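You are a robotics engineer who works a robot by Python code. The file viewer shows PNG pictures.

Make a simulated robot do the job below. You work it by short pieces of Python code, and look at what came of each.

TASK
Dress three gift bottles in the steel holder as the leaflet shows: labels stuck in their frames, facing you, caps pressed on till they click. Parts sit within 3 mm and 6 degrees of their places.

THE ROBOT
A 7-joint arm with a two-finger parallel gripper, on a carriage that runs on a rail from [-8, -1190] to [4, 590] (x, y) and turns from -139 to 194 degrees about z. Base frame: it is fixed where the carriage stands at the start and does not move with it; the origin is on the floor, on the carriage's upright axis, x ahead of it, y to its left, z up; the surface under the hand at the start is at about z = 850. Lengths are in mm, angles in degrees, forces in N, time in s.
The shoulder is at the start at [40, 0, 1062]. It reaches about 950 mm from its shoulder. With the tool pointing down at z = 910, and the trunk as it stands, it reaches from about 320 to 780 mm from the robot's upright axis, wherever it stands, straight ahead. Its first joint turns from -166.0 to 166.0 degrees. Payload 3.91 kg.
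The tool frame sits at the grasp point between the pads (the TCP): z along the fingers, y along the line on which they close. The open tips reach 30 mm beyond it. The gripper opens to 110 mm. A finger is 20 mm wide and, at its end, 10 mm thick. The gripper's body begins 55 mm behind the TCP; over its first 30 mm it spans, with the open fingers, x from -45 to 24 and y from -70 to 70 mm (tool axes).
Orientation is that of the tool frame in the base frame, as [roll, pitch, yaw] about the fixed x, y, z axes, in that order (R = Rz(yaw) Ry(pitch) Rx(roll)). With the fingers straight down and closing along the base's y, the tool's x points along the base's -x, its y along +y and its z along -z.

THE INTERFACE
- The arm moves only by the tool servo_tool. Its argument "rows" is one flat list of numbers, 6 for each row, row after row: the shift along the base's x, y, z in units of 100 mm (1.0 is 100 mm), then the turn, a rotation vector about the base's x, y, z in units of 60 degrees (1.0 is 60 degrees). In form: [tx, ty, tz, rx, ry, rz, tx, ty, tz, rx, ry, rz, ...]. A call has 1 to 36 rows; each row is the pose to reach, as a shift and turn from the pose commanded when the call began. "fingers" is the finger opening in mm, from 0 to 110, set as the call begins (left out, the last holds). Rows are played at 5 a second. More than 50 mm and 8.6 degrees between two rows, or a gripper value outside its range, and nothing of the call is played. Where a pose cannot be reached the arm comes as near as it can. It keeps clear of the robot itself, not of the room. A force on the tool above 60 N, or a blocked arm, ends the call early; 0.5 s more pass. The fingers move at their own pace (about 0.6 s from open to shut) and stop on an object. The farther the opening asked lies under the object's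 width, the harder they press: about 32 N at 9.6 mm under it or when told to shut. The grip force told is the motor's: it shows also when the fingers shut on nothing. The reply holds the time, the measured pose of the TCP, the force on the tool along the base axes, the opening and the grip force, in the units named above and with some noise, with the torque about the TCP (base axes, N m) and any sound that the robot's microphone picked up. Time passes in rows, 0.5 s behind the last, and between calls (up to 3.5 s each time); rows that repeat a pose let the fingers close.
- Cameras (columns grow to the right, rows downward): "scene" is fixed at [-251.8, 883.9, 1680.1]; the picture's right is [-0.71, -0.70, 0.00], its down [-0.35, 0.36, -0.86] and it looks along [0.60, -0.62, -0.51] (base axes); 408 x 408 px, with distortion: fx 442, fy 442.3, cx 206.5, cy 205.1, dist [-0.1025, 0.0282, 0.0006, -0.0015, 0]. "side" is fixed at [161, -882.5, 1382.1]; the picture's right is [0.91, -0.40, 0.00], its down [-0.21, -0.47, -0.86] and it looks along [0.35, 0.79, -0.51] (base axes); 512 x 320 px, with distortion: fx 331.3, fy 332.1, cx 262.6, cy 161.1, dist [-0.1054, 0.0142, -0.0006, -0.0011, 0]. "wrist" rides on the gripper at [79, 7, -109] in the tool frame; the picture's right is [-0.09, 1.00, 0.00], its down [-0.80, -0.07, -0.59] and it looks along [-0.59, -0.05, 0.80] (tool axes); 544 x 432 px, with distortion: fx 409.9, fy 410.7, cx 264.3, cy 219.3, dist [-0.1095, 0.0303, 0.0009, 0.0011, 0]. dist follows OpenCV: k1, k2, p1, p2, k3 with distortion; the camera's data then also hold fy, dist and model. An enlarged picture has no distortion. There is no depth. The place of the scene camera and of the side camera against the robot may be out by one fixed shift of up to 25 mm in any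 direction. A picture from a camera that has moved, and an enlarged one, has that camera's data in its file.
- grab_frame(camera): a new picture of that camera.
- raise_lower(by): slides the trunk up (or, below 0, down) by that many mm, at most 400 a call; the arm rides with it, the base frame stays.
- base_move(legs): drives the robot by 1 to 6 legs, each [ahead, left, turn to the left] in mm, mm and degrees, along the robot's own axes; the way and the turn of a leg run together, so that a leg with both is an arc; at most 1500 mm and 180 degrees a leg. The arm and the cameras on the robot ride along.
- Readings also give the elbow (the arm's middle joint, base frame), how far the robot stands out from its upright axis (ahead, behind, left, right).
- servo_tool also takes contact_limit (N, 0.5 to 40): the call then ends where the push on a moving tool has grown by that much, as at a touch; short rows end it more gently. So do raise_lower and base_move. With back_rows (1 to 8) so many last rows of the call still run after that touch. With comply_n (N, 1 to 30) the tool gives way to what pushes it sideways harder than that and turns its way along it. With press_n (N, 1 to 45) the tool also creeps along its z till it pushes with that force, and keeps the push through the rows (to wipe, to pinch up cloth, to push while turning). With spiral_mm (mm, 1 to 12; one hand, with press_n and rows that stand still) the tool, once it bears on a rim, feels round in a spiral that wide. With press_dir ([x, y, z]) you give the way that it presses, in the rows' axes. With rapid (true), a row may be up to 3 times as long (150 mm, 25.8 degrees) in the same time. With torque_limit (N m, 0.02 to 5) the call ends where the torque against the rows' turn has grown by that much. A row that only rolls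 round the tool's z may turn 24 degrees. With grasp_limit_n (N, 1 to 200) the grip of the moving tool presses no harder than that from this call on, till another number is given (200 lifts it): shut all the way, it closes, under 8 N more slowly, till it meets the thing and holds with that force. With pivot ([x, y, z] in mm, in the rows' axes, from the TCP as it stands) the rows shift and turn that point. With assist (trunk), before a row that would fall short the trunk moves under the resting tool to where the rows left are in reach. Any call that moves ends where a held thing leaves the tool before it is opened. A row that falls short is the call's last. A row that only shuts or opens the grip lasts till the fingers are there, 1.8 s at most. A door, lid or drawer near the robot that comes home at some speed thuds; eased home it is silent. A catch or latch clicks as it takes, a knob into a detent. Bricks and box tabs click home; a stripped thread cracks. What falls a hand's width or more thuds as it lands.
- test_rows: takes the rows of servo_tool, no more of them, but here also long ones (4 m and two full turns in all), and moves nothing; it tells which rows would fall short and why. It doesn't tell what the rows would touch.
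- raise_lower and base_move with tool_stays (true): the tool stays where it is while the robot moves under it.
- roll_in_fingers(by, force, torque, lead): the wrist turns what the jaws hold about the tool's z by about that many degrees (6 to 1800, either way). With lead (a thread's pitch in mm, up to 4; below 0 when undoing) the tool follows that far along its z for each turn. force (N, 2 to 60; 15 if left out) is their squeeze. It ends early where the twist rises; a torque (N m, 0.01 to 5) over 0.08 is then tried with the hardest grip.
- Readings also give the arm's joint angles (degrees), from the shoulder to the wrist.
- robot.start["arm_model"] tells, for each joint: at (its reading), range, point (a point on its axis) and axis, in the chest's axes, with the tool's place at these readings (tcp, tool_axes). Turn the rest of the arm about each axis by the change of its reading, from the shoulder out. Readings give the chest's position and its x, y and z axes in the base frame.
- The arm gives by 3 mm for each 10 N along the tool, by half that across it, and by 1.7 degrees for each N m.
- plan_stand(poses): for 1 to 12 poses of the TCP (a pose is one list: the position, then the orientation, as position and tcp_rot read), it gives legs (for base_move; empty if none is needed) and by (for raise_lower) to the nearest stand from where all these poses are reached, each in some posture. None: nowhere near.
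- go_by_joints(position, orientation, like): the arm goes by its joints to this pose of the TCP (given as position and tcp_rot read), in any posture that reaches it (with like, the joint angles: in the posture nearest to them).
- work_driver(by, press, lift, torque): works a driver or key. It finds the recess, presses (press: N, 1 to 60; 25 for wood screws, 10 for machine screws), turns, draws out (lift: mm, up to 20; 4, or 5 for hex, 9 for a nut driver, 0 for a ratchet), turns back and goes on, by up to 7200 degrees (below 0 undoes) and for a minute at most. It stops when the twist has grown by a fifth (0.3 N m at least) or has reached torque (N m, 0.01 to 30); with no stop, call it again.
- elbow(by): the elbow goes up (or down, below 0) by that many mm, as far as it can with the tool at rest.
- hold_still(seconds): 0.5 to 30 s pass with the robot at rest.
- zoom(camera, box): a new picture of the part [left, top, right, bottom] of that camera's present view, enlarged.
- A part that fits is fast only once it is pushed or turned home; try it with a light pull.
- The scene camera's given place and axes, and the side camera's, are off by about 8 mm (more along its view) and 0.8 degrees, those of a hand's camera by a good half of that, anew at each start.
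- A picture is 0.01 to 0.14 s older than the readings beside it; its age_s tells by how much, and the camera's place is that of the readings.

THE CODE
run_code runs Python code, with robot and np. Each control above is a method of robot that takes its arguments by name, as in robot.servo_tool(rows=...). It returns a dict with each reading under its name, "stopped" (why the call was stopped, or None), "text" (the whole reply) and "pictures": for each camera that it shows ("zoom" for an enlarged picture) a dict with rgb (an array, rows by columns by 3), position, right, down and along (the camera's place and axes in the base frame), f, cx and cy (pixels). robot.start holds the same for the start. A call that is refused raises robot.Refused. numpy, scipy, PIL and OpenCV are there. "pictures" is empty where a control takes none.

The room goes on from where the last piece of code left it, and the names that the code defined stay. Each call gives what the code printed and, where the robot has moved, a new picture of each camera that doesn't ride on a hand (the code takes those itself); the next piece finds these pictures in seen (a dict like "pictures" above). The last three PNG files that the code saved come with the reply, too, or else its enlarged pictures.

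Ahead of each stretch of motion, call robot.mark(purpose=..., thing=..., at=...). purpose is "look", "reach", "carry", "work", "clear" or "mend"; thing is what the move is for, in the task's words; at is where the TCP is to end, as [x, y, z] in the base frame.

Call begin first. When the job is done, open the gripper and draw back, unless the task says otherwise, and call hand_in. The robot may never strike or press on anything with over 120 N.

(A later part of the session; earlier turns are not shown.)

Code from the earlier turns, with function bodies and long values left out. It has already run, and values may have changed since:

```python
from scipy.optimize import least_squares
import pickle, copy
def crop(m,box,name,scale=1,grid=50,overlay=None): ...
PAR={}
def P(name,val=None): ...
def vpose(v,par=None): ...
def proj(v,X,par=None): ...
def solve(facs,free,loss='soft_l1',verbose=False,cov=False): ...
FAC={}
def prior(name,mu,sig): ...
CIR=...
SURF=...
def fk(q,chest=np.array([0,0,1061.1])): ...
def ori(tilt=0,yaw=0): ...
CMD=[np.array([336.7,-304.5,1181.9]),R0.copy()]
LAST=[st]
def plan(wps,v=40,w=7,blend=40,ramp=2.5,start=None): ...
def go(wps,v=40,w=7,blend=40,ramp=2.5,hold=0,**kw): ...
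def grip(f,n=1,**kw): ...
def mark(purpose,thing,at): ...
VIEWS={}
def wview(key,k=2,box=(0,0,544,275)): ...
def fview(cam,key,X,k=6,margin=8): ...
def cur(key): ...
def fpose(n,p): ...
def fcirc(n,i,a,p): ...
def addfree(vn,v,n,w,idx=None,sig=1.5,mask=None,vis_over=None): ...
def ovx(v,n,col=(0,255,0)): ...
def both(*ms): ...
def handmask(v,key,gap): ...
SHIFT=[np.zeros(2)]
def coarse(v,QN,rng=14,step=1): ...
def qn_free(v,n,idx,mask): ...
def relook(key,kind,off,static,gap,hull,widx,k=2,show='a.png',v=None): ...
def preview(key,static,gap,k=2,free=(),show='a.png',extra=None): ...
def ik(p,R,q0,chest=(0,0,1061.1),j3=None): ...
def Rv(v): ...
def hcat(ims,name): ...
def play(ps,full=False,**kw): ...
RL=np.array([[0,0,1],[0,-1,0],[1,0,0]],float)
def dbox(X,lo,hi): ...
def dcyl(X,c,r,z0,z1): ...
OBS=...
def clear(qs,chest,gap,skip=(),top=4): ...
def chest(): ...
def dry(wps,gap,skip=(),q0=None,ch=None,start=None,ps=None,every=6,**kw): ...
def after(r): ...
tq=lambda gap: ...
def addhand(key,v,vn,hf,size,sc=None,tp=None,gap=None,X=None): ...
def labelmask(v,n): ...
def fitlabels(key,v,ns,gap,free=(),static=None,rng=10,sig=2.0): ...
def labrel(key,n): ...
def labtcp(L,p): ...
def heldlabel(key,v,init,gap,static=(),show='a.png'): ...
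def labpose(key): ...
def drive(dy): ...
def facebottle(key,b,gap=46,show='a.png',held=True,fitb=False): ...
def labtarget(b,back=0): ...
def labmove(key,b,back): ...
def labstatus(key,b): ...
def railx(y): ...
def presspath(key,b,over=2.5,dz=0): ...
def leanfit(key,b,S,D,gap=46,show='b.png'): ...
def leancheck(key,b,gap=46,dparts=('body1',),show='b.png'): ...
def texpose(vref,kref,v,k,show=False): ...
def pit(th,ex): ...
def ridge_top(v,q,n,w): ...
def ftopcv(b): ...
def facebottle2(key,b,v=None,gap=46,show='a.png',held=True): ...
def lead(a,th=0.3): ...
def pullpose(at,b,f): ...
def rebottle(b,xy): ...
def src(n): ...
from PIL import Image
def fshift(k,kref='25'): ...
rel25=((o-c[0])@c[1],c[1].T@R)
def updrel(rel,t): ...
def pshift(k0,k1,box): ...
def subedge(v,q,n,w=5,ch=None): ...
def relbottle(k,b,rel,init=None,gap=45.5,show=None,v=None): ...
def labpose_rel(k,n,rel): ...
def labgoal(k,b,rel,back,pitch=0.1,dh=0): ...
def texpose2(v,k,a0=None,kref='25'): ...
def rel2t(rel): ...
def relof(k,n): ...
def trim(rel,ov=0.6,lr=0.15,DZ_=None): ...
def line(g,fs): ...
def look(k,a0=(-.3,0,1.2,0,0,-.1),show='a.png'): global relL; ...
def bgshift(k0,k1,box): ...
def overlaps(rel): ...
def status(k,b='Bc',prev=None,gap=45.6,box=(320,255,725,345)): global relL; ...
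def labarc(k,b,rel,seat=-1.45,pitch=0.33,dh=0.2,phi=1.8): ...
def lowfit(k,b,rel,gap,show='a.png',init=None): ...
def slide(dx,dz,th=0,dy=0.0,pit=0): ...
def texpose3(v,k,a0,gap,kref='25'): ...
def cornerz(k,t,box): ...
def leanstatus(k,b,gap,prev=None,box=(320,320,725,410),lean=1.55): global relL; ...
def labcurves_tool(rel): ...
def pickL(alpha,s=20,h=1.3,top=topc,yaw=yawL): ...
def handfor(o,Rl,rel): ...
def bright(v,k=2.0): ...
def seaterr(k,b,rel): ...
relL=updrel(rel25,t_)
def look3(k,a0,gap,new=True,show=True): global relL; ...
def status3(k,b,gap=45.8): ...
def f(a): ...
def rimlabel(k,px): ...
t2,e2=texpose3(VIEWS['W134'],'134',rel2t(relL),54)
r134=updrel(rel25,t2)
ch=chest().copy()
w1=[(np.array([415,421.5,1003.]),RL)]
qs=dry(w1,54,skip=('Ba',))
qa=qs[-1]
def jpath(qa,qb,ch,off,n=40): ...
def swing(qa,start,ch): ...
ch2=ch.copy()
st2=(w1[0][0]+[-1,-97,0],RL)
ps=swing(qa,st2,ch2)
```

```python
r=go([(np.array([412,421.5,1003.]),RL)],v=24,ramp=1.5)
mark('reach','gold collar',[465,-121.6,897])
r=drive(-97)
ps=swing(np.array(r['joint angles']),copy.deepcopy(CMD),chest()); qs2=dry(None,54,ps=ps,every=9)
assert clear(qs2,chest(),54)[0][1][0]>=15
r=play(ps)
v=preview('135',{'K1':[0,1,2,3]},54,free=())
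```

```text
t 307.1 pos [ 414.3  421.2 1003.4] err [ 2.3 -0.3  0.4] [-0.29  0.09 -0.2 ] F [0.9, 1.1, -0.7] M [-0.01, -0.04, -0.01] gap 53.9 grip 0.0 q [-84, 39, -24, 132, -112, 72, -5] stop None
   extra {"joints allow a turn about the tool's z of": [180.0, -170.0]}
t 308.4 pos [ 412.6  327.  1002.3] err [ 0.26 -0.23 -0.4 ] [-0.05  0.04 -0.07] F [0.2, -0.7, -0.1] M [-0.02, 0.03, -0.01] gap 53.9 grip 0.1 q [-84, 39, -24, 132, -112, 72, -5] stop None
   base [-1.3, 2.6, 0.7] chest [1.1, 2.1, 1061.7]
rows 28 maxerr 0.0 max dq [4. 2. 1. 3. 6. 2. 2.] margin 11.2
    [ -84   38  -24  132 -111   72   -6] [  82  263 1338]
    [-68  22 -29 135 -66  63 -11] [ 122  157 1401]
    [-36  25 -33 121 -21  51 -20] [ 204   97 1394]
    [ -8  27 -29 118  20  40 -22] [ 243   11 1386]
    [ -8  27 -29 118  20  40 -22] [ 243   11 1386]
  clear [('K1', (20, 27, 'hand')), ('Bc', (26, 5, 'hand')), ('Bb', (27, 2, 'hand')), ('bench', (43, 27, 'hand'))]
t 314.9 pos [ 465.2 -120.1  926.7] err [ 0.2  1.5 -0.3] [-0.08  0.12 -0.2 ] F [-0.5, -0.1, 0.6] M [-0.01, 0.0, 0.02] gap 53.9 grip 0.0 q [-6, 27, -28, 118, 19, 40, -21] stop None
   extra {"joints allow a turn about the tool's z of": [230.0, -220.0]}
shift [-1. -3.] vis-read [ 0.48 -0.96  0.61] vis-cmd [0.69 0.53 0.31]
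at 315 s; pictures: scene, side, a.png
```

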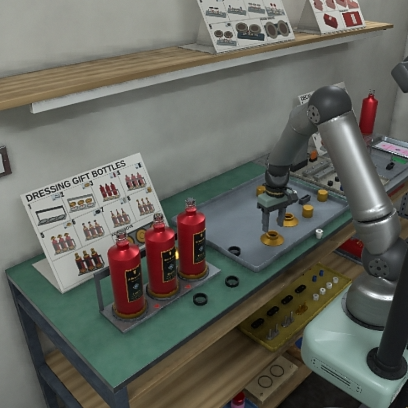

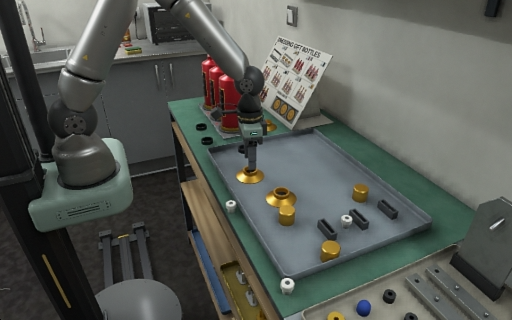

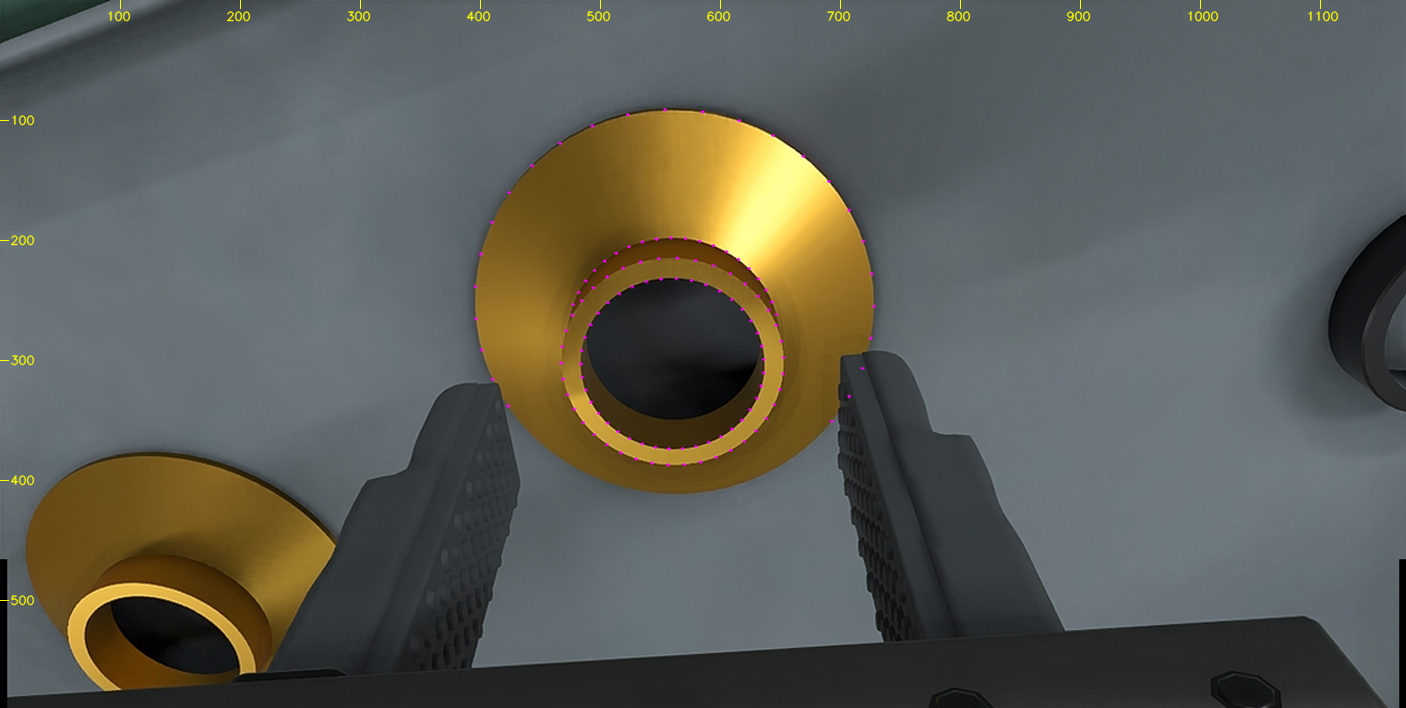

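```python
X=np.array([[480,150,1030],[565,465,1125.]])
vS=fview('scene','135',X); vD=fview('side','135',X)
PAR['x_Ba'][:2]=[522.5,420.7]
def bov(v,b):
    o=[]
    for i in range(5): o.append((proj(v,fcirc(b,i,np.linspace(0,2*np.pi,40),PAR)),(0,255,0)))
    return o
a=crop(vS,[0,0,3000,3000],None,2.2,0); b=crop(vD,[0,0,3000,3000],None,3,0); print(a.shape,b.shape)
Image.fromarray(a).save('a.png'); Image.fromarray(b).save('b.png')
print([CIR['B'][i][0](PAR['dB']) for i in range(5)],[CIR['K'][i][0](PAR['dK']) for i in range(4)],[CIR['R'][i][0](PAR['dR']) for i in range(3)],[CIR['P'][i][0](PAR['dP']) for i in range(4)],[CIR['C'][i][0](PAR['dC']) for i in range(3)])
```

```text
(906, 1773, 3) (1194, 1602, 3)
[(np.float64(38.800000000050375), np.float64(185.3000000002802)), (np.float64(14.999999999926622), np.float64(210.9999999989326)), (np.float64(11.322012415883798), np.float64(240.96382699794063)), (np.float64(36.60000000025769), 0.5), (np.float64(13.999999999825837), np.float64(196.00000000012122))] [(np.float64(20.472552511497035), np.float64(22.246059558819795)), (np.float64(16.868622264922458), np.float64(22.246059558819795)), (np.float64(20.472552511497035), np.float64(11.283469029678225)), (np.float64(39.96628917597475), np.float64(1.3447118182076696))] [(np.float64(20.398255574373348), np.float64(12.259884994906574)), (np.float64(16.312493696429698), np.float64(12.259884994906574)), (np.float64(20.398255574373348), 0)] [(np.float64(4.902169771789439), np.float64(26.480265919163415)), (np.float64(12.515948407956774), np.float64(24.967721379618528)), (np.float64(12.515948407956774), np.float64(15.444039274707158)), (np.float64(8.693079301241461), 0)] [(np.float64(17.984036550918663), np.float64(33.9256571471569)), (np.float64(19.74812217702241), np.float64(32.669881960251175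)), (np.float64(19.74812217702241), 0)]
at 315 s; pictures: a.png, b.png
```

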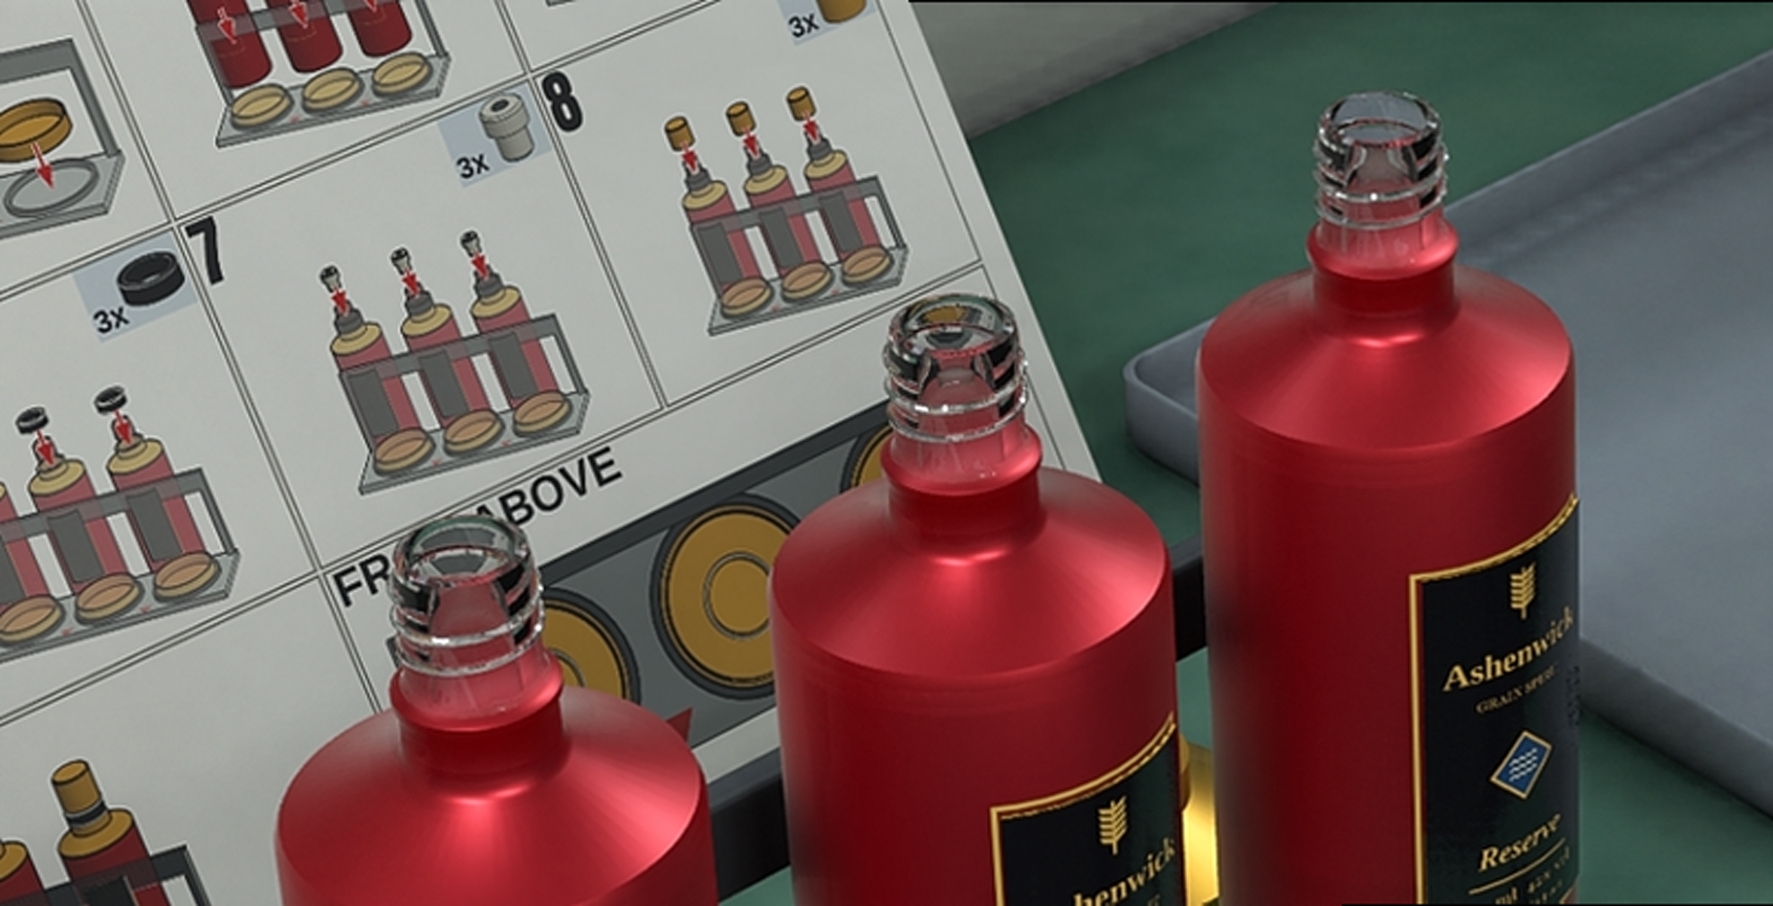

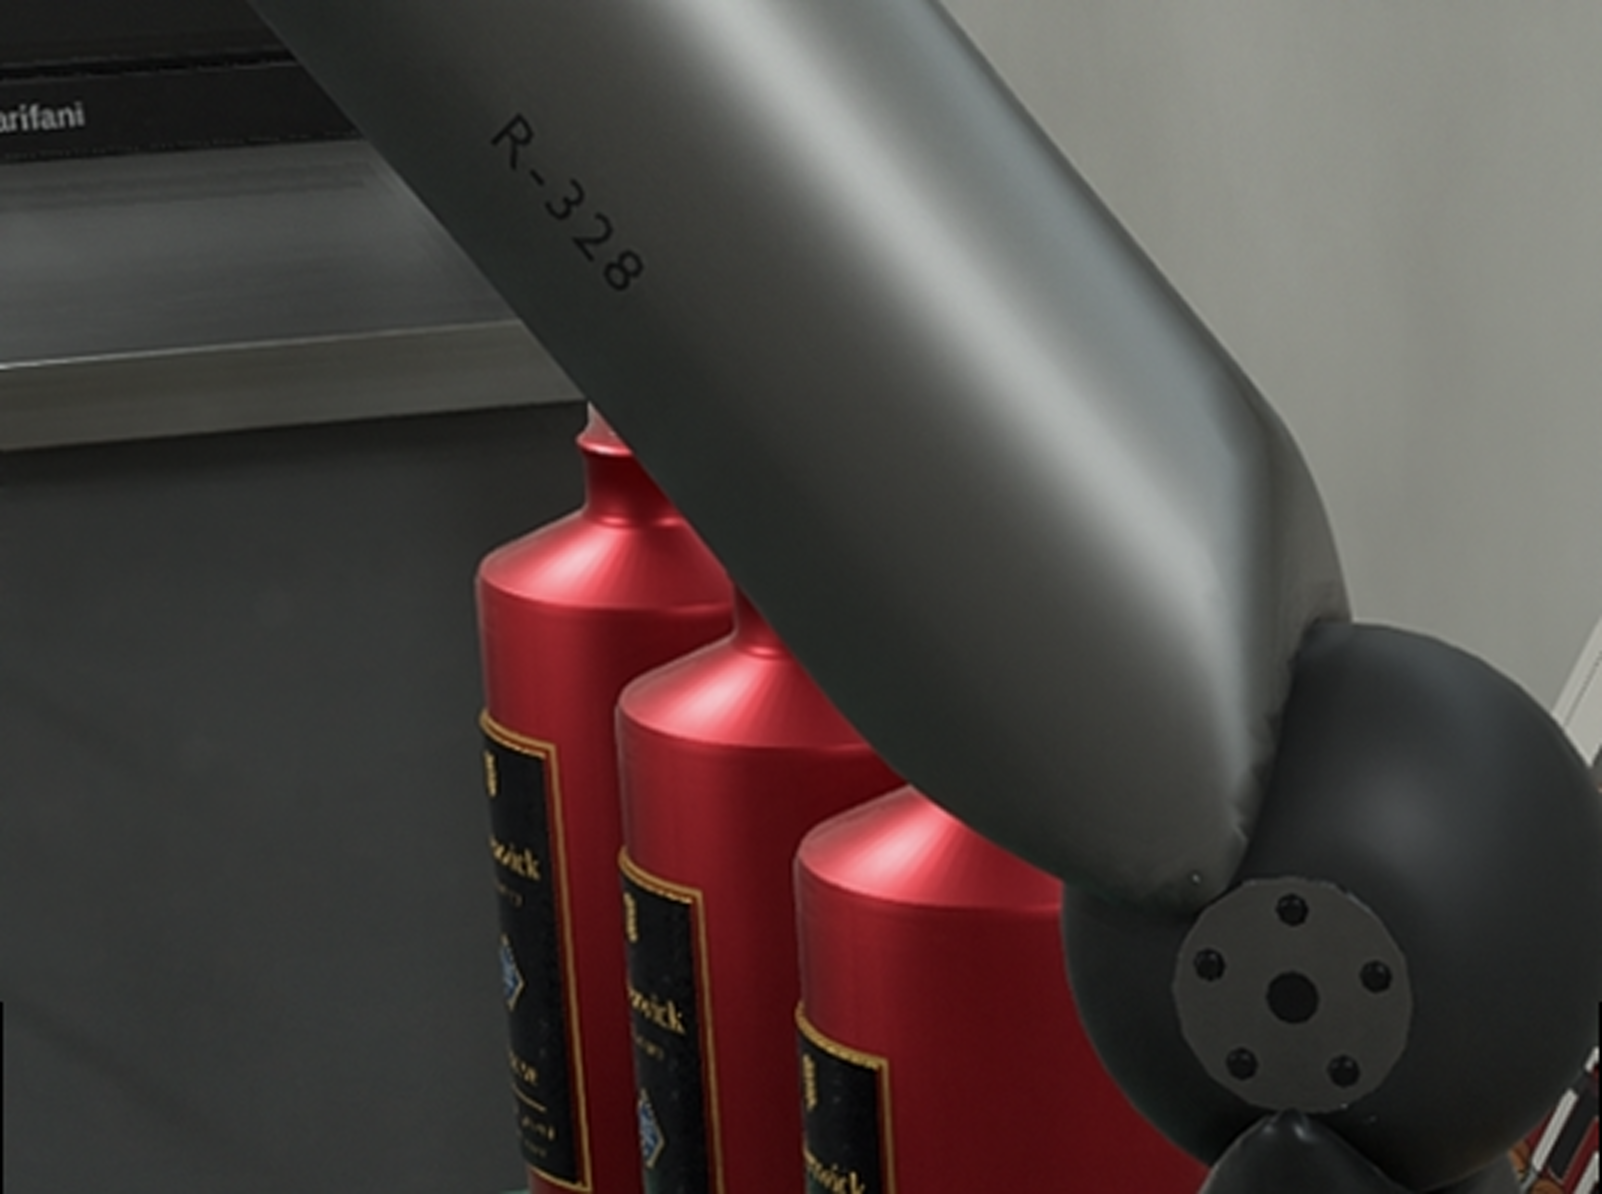

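```python
def pickdown(name,key,htip,k=0.7,R=None):
    c=cur(key); off=c[0]-CMD[0]; R=CMD[1].copy() if R is None else R
    p=np.array([PAR[name][0],PAR[name][1],PAR['zs'][SURF[name]]+htip])-R@np.array([0,0,30.])-k*off
    return p,R
g=pickdown('K1','135',13.0); print(g[0])
r=go([g],v=14,ramp=1.5)
r=grip(37,2,grasp_limit_n=6)
v,h=relook('136','K',[0,0,43.0],{},41,(41,0,23),[0,1,2,3]) if False else (wview('136',2),None)
crop(v,[300,0,900,560],'a.png',1.6,50)
```

```text
[ 464.52 -121.97  897.1 ]
t 316.2 pos [ 464.2 -120.   897.4] err [-0.32  1.97  0.3 ] [-0.08  0.12 -0.1 ] F [-0.4, -0.2, -0.1] M [-0.02, 0.0, -0.03] gap 53.9 grip 0.0 q [-4, 30, -26, 118, 22, 36, -23] stop None
   extra {"joints allow a turn about the tool's z of": [230.0, -220.0]}
t 317.9 pos [ 464.2 -120.   897.4] err [-0.32  1.97  0.3 ] [-0.08  0.12 -0.1 ] F [0.2, -0.4, 1.3] M [0.02, -0.03, 0.0] gap 40.7 grip 5.3 q [-5, 30, -26, 119, 22, 36, -23] stop None
   extra {'mean force': [-0.13, 0.08, 0.11], "joints allow a turn about the tool's z of": [230.0, -220.0]}
at 318 s; pictures: scene, side, a.png
```

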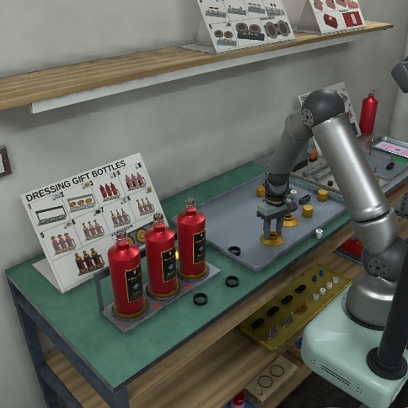

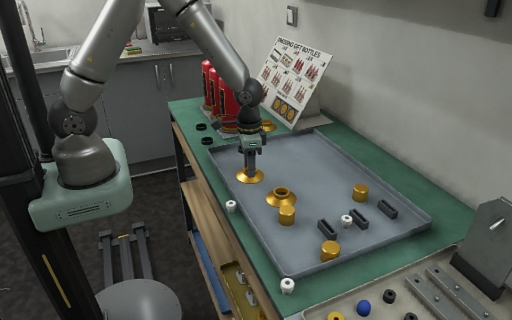

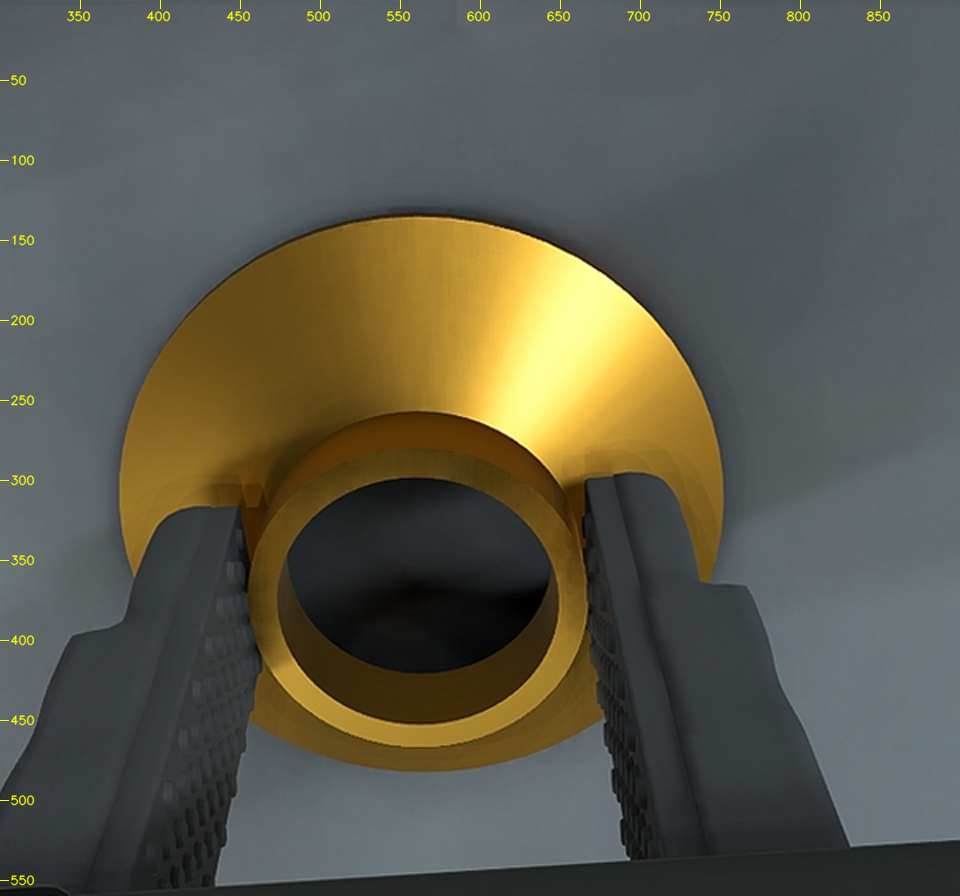

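```python
HELD={}
def heldfit(key,kind,off,gap,idx,v=None,show=None,extra=None,rng=14):
    v=v or VIEWS.get('W'+key) or wview(key,2); n=kind+'h'+key; m=both(handmask(v,key,gap),extra); c=cur(key)
    ax=-c[1][:,2]; P('x_'+n,np.r_[c[0]+c[1]@np.array(off,float),np.degrees([-ax[1],ax[0]])])
    x0=PAR['x_'+n].copy(); FAC['p_'+n]=prior('x_'+n,x0,[2,2,1.5,2.5,2.5])
    SHIFT[0]=coarse(v,qn_free(v,n,idx,m),rng)
    for w in (3,2.5,2):
        addfree('W'+key,v,n,w,idx,2,m); SHIFT[0]=np.zeros(2); solve([f for f in FAC.values() if 'x_'+n in f[1]],['x_'+n])
    o,R=fpose(n,PAR); HELD['o']=(o-c[0])@c[1]; HELD['ax']=R[:,2]@c[1]
    print(n,'in tool',HELD['o'],'tilt in tool (deg)',np.degrees(HELD['ax'][:2]),'world',PAR['x_'+n])
    if show: crop(v,[300,0,900,560],show,1.6,50,ovx(v,n))
    return n
def placepose(xyz,yaw,level=True):
    R=ori(0,yaw)
    if level:
        a=R@HELD['ax']; w=np.cross(a,[0,0,1.]); R=Rv(np.degrees(w))@R
    return np.array(xyz,float)-R@HELD['o'],R
n=heldfit('136','K',[0,0,43],41,[0,1,2,3],show='a.png')
OBS.pop('K1',None)
BX={'Ba':np.array([522.5,420.7]),'Bb':np.array([521.8,306.4]),'Bc':np.array([523.2,191.7])}; ZB=865.3
g=placepose([*BX['Ba'],ZB+241+3],22); p0=CMD[0].copy()
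wps=[(p0+[0,0,40],CMD[1],25),(np.array([450,40,1130.]),ori(0,0),70),(np.array([480,300,1185.]),ori(0,15),60),(g[0]+[0,0,22],g[1],18),g]
ps=plan(wps,v=46,ramp=3); qs=dry(None,41,ps=ps,every=4); print(g[0])
print([np.round(p+R@HELD['o']).tolist() for p,R in ps])
```

```text
Kh136 in tool [-1.21  0.03 42.93] tilt in tool (deg) [ 0.24 -0.18] world [ 465.39 -121.6   854.1    -0.01   -0.17]
rows 19 maxerr 0.0 max dq [ 5.  7.  2. 11.  4.  5.  5.] margin 23.2
    [ -5  29 -26 118  21  37 -23] [ 256    5 1377]
    [-19  14 -30 117   9  52  -8] [ 161   24 1423]
    [-32   6 -23 106   2  69   6] [ 110   28 1436]
    [-42  16 -15  86   4  78  14] [ 152   87 1417]
    [-45  39 -10  50   6  92  16] [ 235  188 1333]
    [-46  41 -10  50   7  90  16] [ 241  196 1322]
  clear [('Ba', (18, 18, 'hand')), ('bench', (20, 0, 'hand')), ('Bc', (41, 11, 'hand')), ('Bb', (45, 14, 'hand'))]
[ 521.5   420.41 1152.24]
[[466.0, -122.0, 861.0], [466.0, -121.0, 883.0], [464.0, -105.0, 915.0], [462.0, -77.0, 948.0], [459.0, -49.0, 981.0], [457.0, -21.0, 1015.0], [454.0, 8.0, 1047.0], [454.0, 41.0, 1074.0], [456.0, 80.0, 1094.0], [461.0, 122.0, 1104.0], [466.0, 164.0, 1113.0], [470.0, 206.0, 1122.0], [475.0, 249.0, 1131.0], [482.0, 291.0, 1137.0], [493.0, 333.0, 1138.0], [507.0, 374.0, 1135.0], [518.0, 408.0, 1132.0], [522.0, 421.0, 1117.0], [522.0, 421.0, 1109.0]]
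at 318 s; pictures: a.png
```

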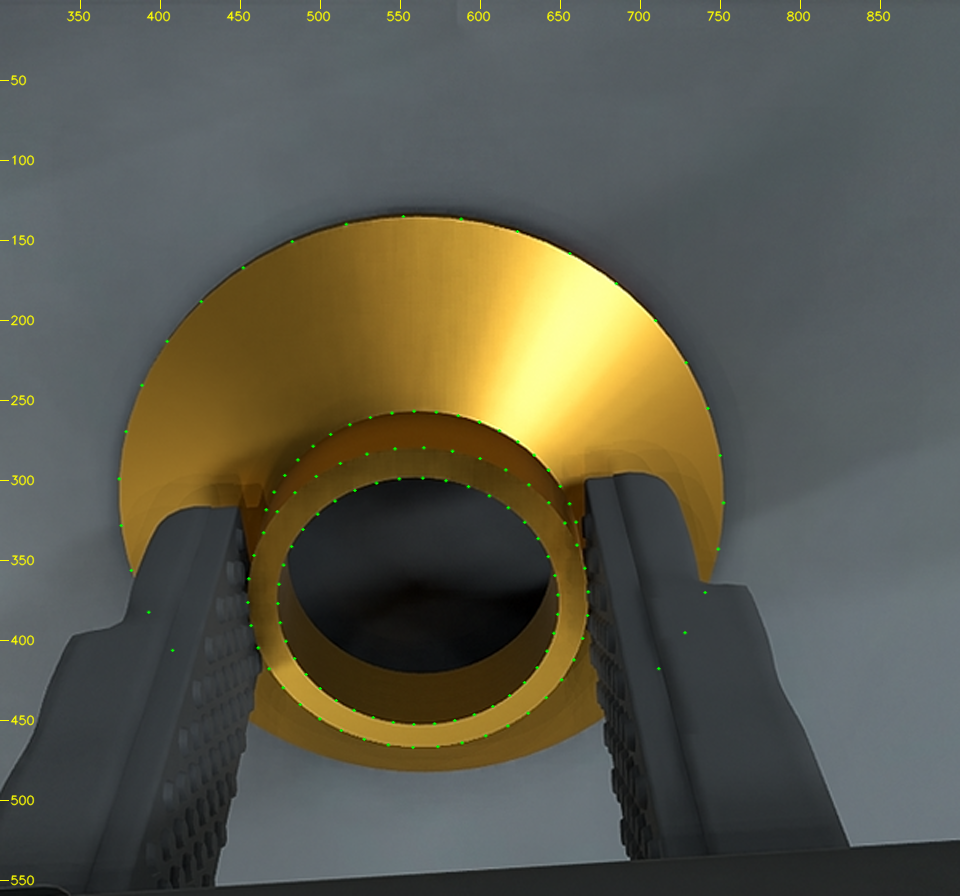

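```python
wps=[(p0+[0,0,40],CMD[1],25),(np.array([445,40,1160.]),ori(0,0),70),(np.array([480,300,1188.]),ori(0,15),60),(g[0]+[0,0,24],g[1],18),g]
ps=plan(wps,v=46,ramp=3)
mark('carry','gold collar',g[0]+[0,0,-58])
r=play(ps)
def views3(key,b,zlo=1035,zhi=1150,rad=48,kw=2,sS=2.4,sD=3.4,wbox=(250,0,900,560)):
    v=wview(key,kw); X=np.array([[BX[b][0]-rad,BX[b][1]-rad,zlo],[BX[b][0]+rad,BX[b][1]+rad,zhi]]); X=np.array([[x,y,z] for x in X[:,0] for y in X[:,1] for z in X[:,2]])
    vS=fview('scene',key,X,margin=0); vD=fview('side',key,X,margin=0)
    def cb(v_):
        q=proj(v_,X); return [q[:,0].min(),q[:,1].min(),q[:,0].max(),q[:,1].max()]
    hcat([crop(vS,cb(vS),None,sS,50),crop(vD,cb(vD),None,sD,50)],'b.png'); crop(v,np.array(wbox)*kw/2,'a.png',1.6*2/kw,50); return v,vS,vD
v,vS,vD=views3('137','Ba')
```

```text
t 322.0 pos [ 521.1  420.7 1152.8] err [-0.4   0.29  0.56] [-0.06 -0.18 -0.2 ] F [0.1, -0.8, 0.5] M [0.0, -0.01, 0.01] gap 40.7 grip 5.4 q [-44, 41, -9, 50, 6, 90, 16] stop None
   extra {"joints allow a turn about the tool's z of": [170.0, -200.0]}
at 322 s; pictures: scene, side, b.png, a.png
```

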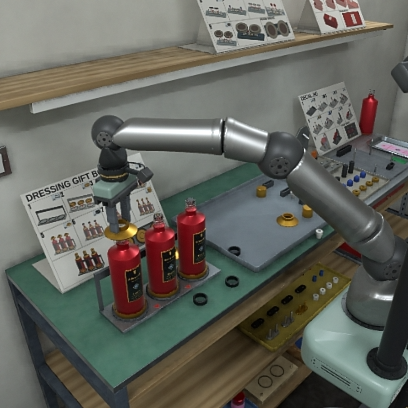

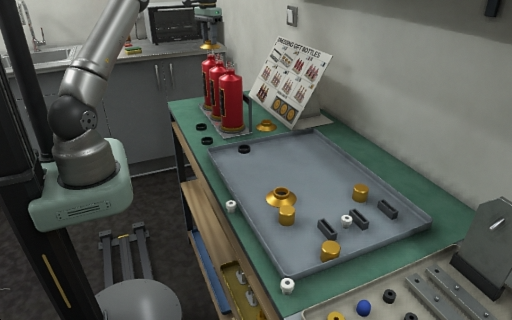

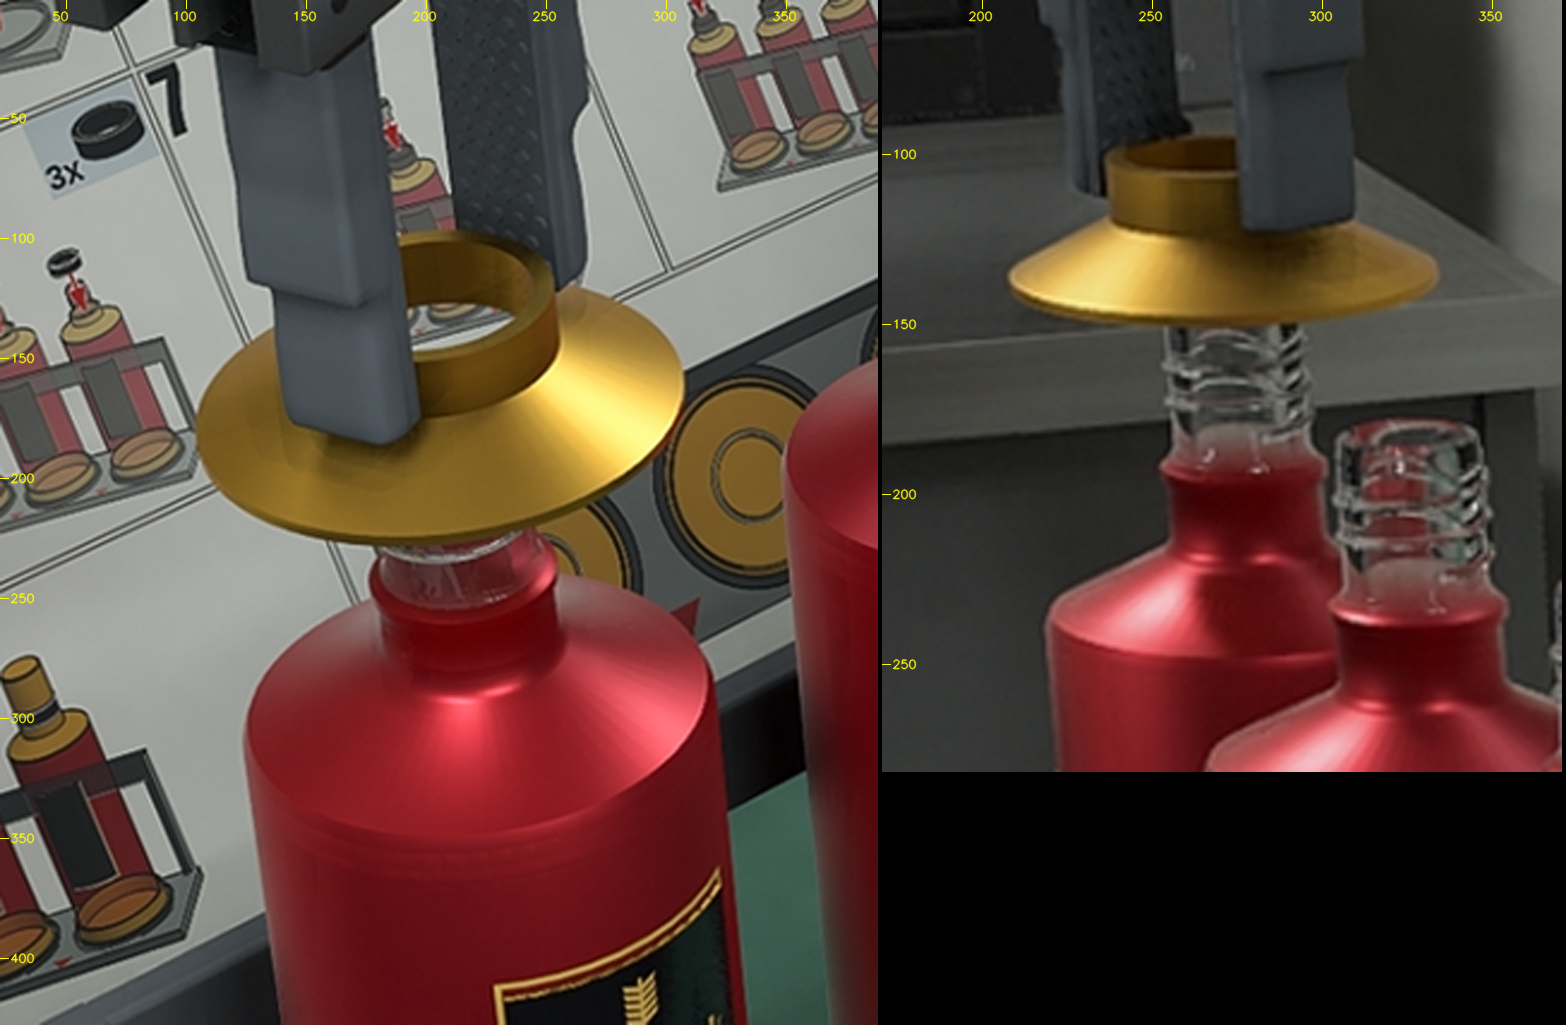

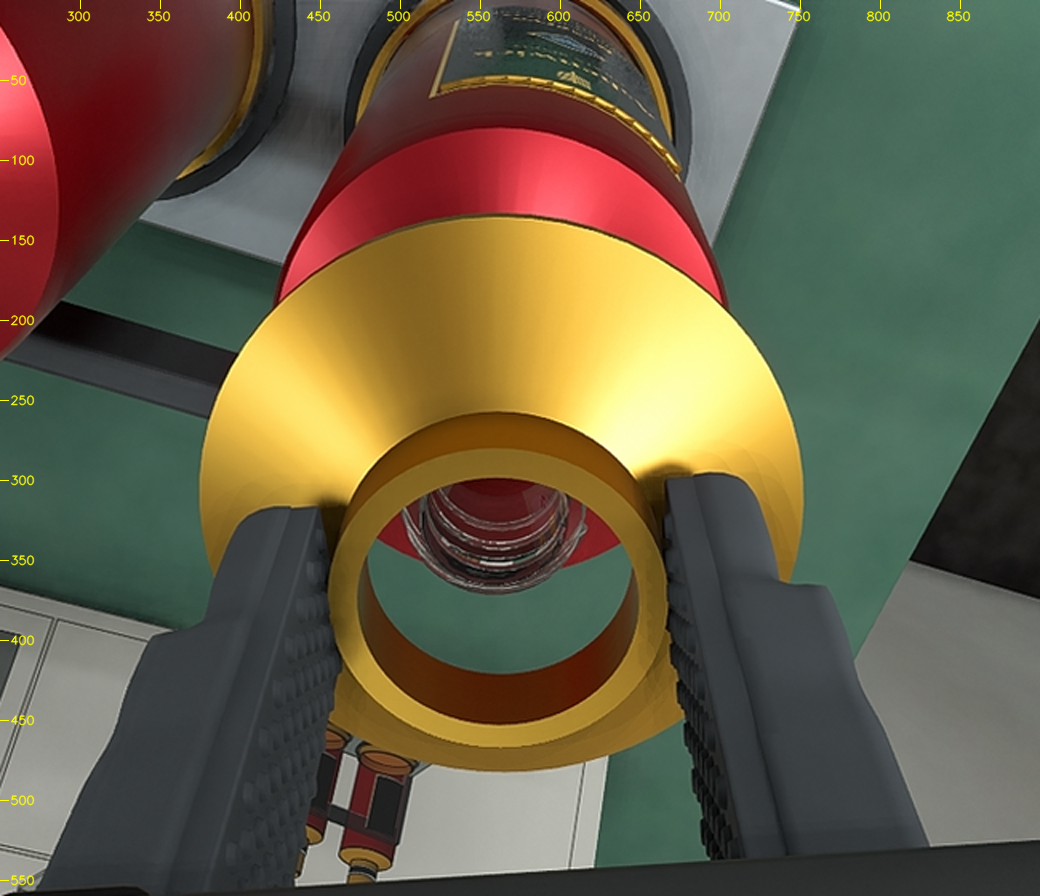

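```python
def circfit(vs,curves,x0,sig0,ws=(6,3,2),show=None,fd=None):
    """curves: list of (view, fn(u,x)->3D, u, mask or None); generic small fit"""
    x=np.array(x0,float); sig0=np.array(sig0,float); ov_={}
    for w in ws:
        F=[]; ov_={}
        for v,fn,u,m in curves:
            q=proj(v,fn(u,x)); tg=proj(v,fn(u+1e-3,x))-q; tg/=np.linalg.norm(tg,axis=1)[:,None]; nn=np.c_[tg[:,1],-tg[:,0]]
            ok=(q[:,0]>8)&(q[:,1]>8)&(q[:,0]<v['rgb'].shape[1]-8)&(q[:,1]<v['rgb'].shape[0]-8)
            if m is not None: ok&=m(q)
            if ok.sum()<3: continue
            E,sg=subedge(v,q[ok],nn[ok],w); g_=sg>1.5
            F.append((v,fn,u[ok][g_],E[g_],nn[ok][g_])); ov_.setdefault(id(v),[]).append((E[g_],(0,255,0)))
        res=lambda x:np.concatenate([np.sum((proj(v,fn(u,x))-E)*N,1)/0.5 for v,fn,u,E,N in F]+[(x-x0)/sig0])
        s=least_squares(res,x,loss='soft_l1',f_scale=1.0); x=s.x
    return x,float(np.median(np.abs(s.fun))*0.5),ov_
def ring3(r,h,z0=None):
    return lambda u,x:np.stack([x[0]+r*np.cos(u),x[1]+r*np.sin(u),(ZB if z0 is None else z0)+h+(x[2] if len(x)>2 else 0)+0*u],1)
def sil3(v,r,h0,h1,s):
    def fn(u,x):
        c=vpose(v)[0][:2]-x[:2]; a=np.arctan2(c[1],c[0])+s*np.arccos(r/np.linalg.norm(c))
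        return np.stack([x[0]+r*np.cos(a)+0*u,x[1]+r*np.sin(a)+0*u,ZB+h0+(h1-h0)*u+(x[2] if len(x)>2 else 0)],1)
    return fn
def az(v,xy): c=vpose(v)[0][:2]-np.array(xy[:2]); return np.arctan2(c[1],c[0])
def heldworld(key): c=cur(key); return c[0]+c[1]@HELD['o']
key='137'; b='Ba'
hw=heldworld(key); print('held by hand pose',hw)
xw,e,ovw=circfit(None,[(v,ring3(38.8,185.3),az(v,BX[b])+np.radians(np.linspace(-55,55,40)),None)],BX[b],[3,3]); print('wrist: bottle',xw,e,'held-bottle',hw[:2]-xw)
U20=np.linspace(0,1,14)
cv_=[(vv,sil3(vv,14.44,200,207,s),U20,None) for vv in (vS,vD) for s in(-1,1)]
xb,e,ovb=circfit(None,cv_,BX[b],[3,3]); print('fixed: neck',xb,e)
cv_=[(vv,ring3(39.97,0.6,0),az(vv,BX[b])+np.radians(np.r_[np.linspace(-100,-70,10),np.linspace(70,100,10)]),None) for vv in (vS,vD)]+[(vv,ring3(39.8,0.0,0),az(vv,BX[b])+np.radians(np.linspace(-60,60,20)),None) for vv in (vS,vD)]
xk,e,ovk=circfit(None,cv_,hw,[3,3,3]); print('fixed: collar',xk,e,'held-bottle',xk[:2]-xb)
hcat([crop(vS,[90,80,330,330],None,3.5,50,ovb[id(vS)]+ovk[id(vS)]),crop(vD,[195,85,350,250],None,5,50,ovb[id(vD)]+ovk[id(vD)])],'b.png')
crop(v,[380,40,760,400],'a.png',2.5,50,ovw[id(v)]+[(proj(v,ring3(13.3,240.5)(np.linspace(0,6.28,50),xw)),(0,255,255))])
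```

```text
held by hand pose [ 522.59  420.67 1109.51]
wrist: bottle [523.42 419.72] 0.12130791993858393 held-bottle [-0.84  0.94]
fixed: neck [524.4  419.47] 0.27333743273691613
fixed: collar [ 523.55  420.43 1111.24] 0.4363229070945086 held-bottle [-0.85  0.96]
at 322 s; pictures: b.png, a.png
```

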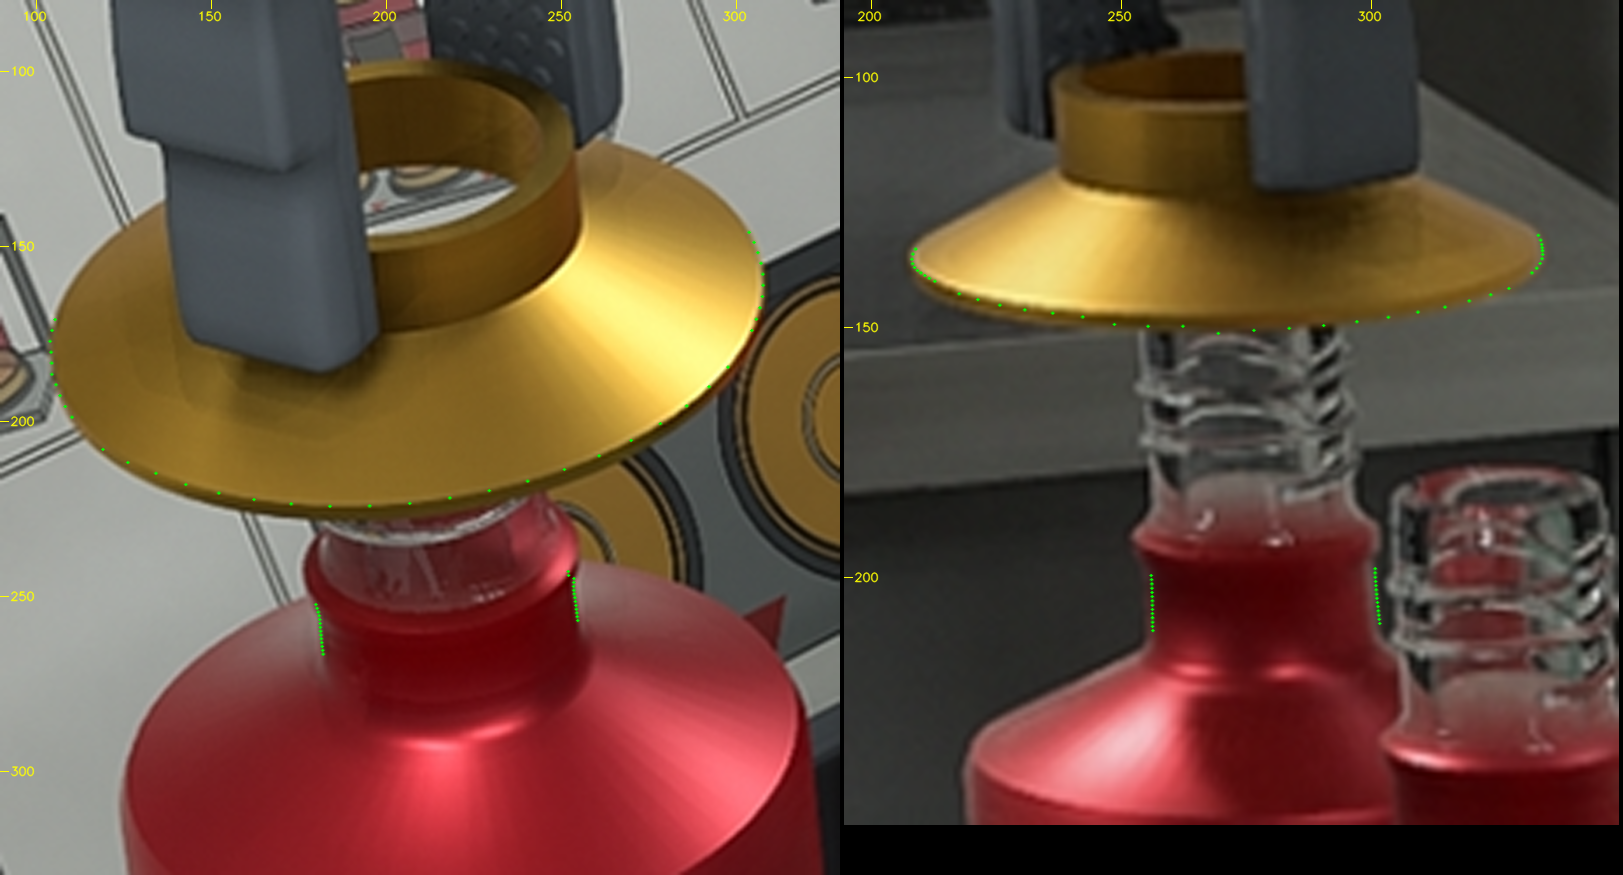

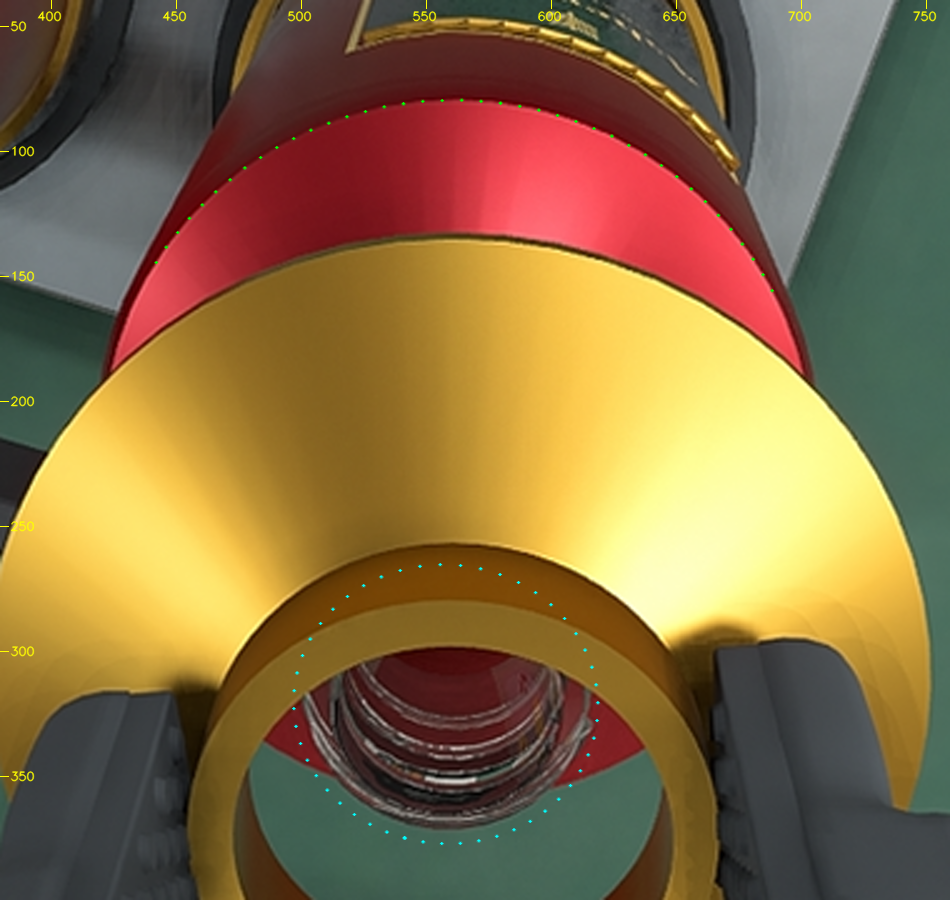

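```python
BX['Ba']=np.array([523.4,419.7])
p0=CMD[0].copy(); R0c=CMD[1].copy(); d_=np.array([0.85,-0.95,0])
ps=[(p0+d_+[0,0,-z],R0c) for z in (4,9,14,19,24,29,34,39,44,49,53,56,58,59.5,61)]
r=play(ps,contact_limit=2.5)
v,vS,vD=views3('138','Ba',zlo=1020,zhi=1120); print(heldworld('138'))
```

```text
t 325.5 pos [ 522.2  419.9 1094.8] err [0. 0. 0.] [0. 0. 0.] F [0.6, -0.8, 0.8] M [-0.02, -0.01, 0.01] gap 40.7 grip 5.6 q [-46, 41, -11, 59, 7, 80, 15] stop stopped in row 15: the force on the tool changed by as much as was asked; the commanded pose now lies on the row's line, as far along as the tool got
   extra {"joints allow a turn about the tool's z of": [170.0, -200.0], 'stopped in row 15': "the force on the tool changed by as much as was asked; the commanded pose now lies on the row's line, as far along as the tool got"}
[ 523.28  420.06 1051.72]
at 326 s; pictures: scene, side, b.png, a.png
```

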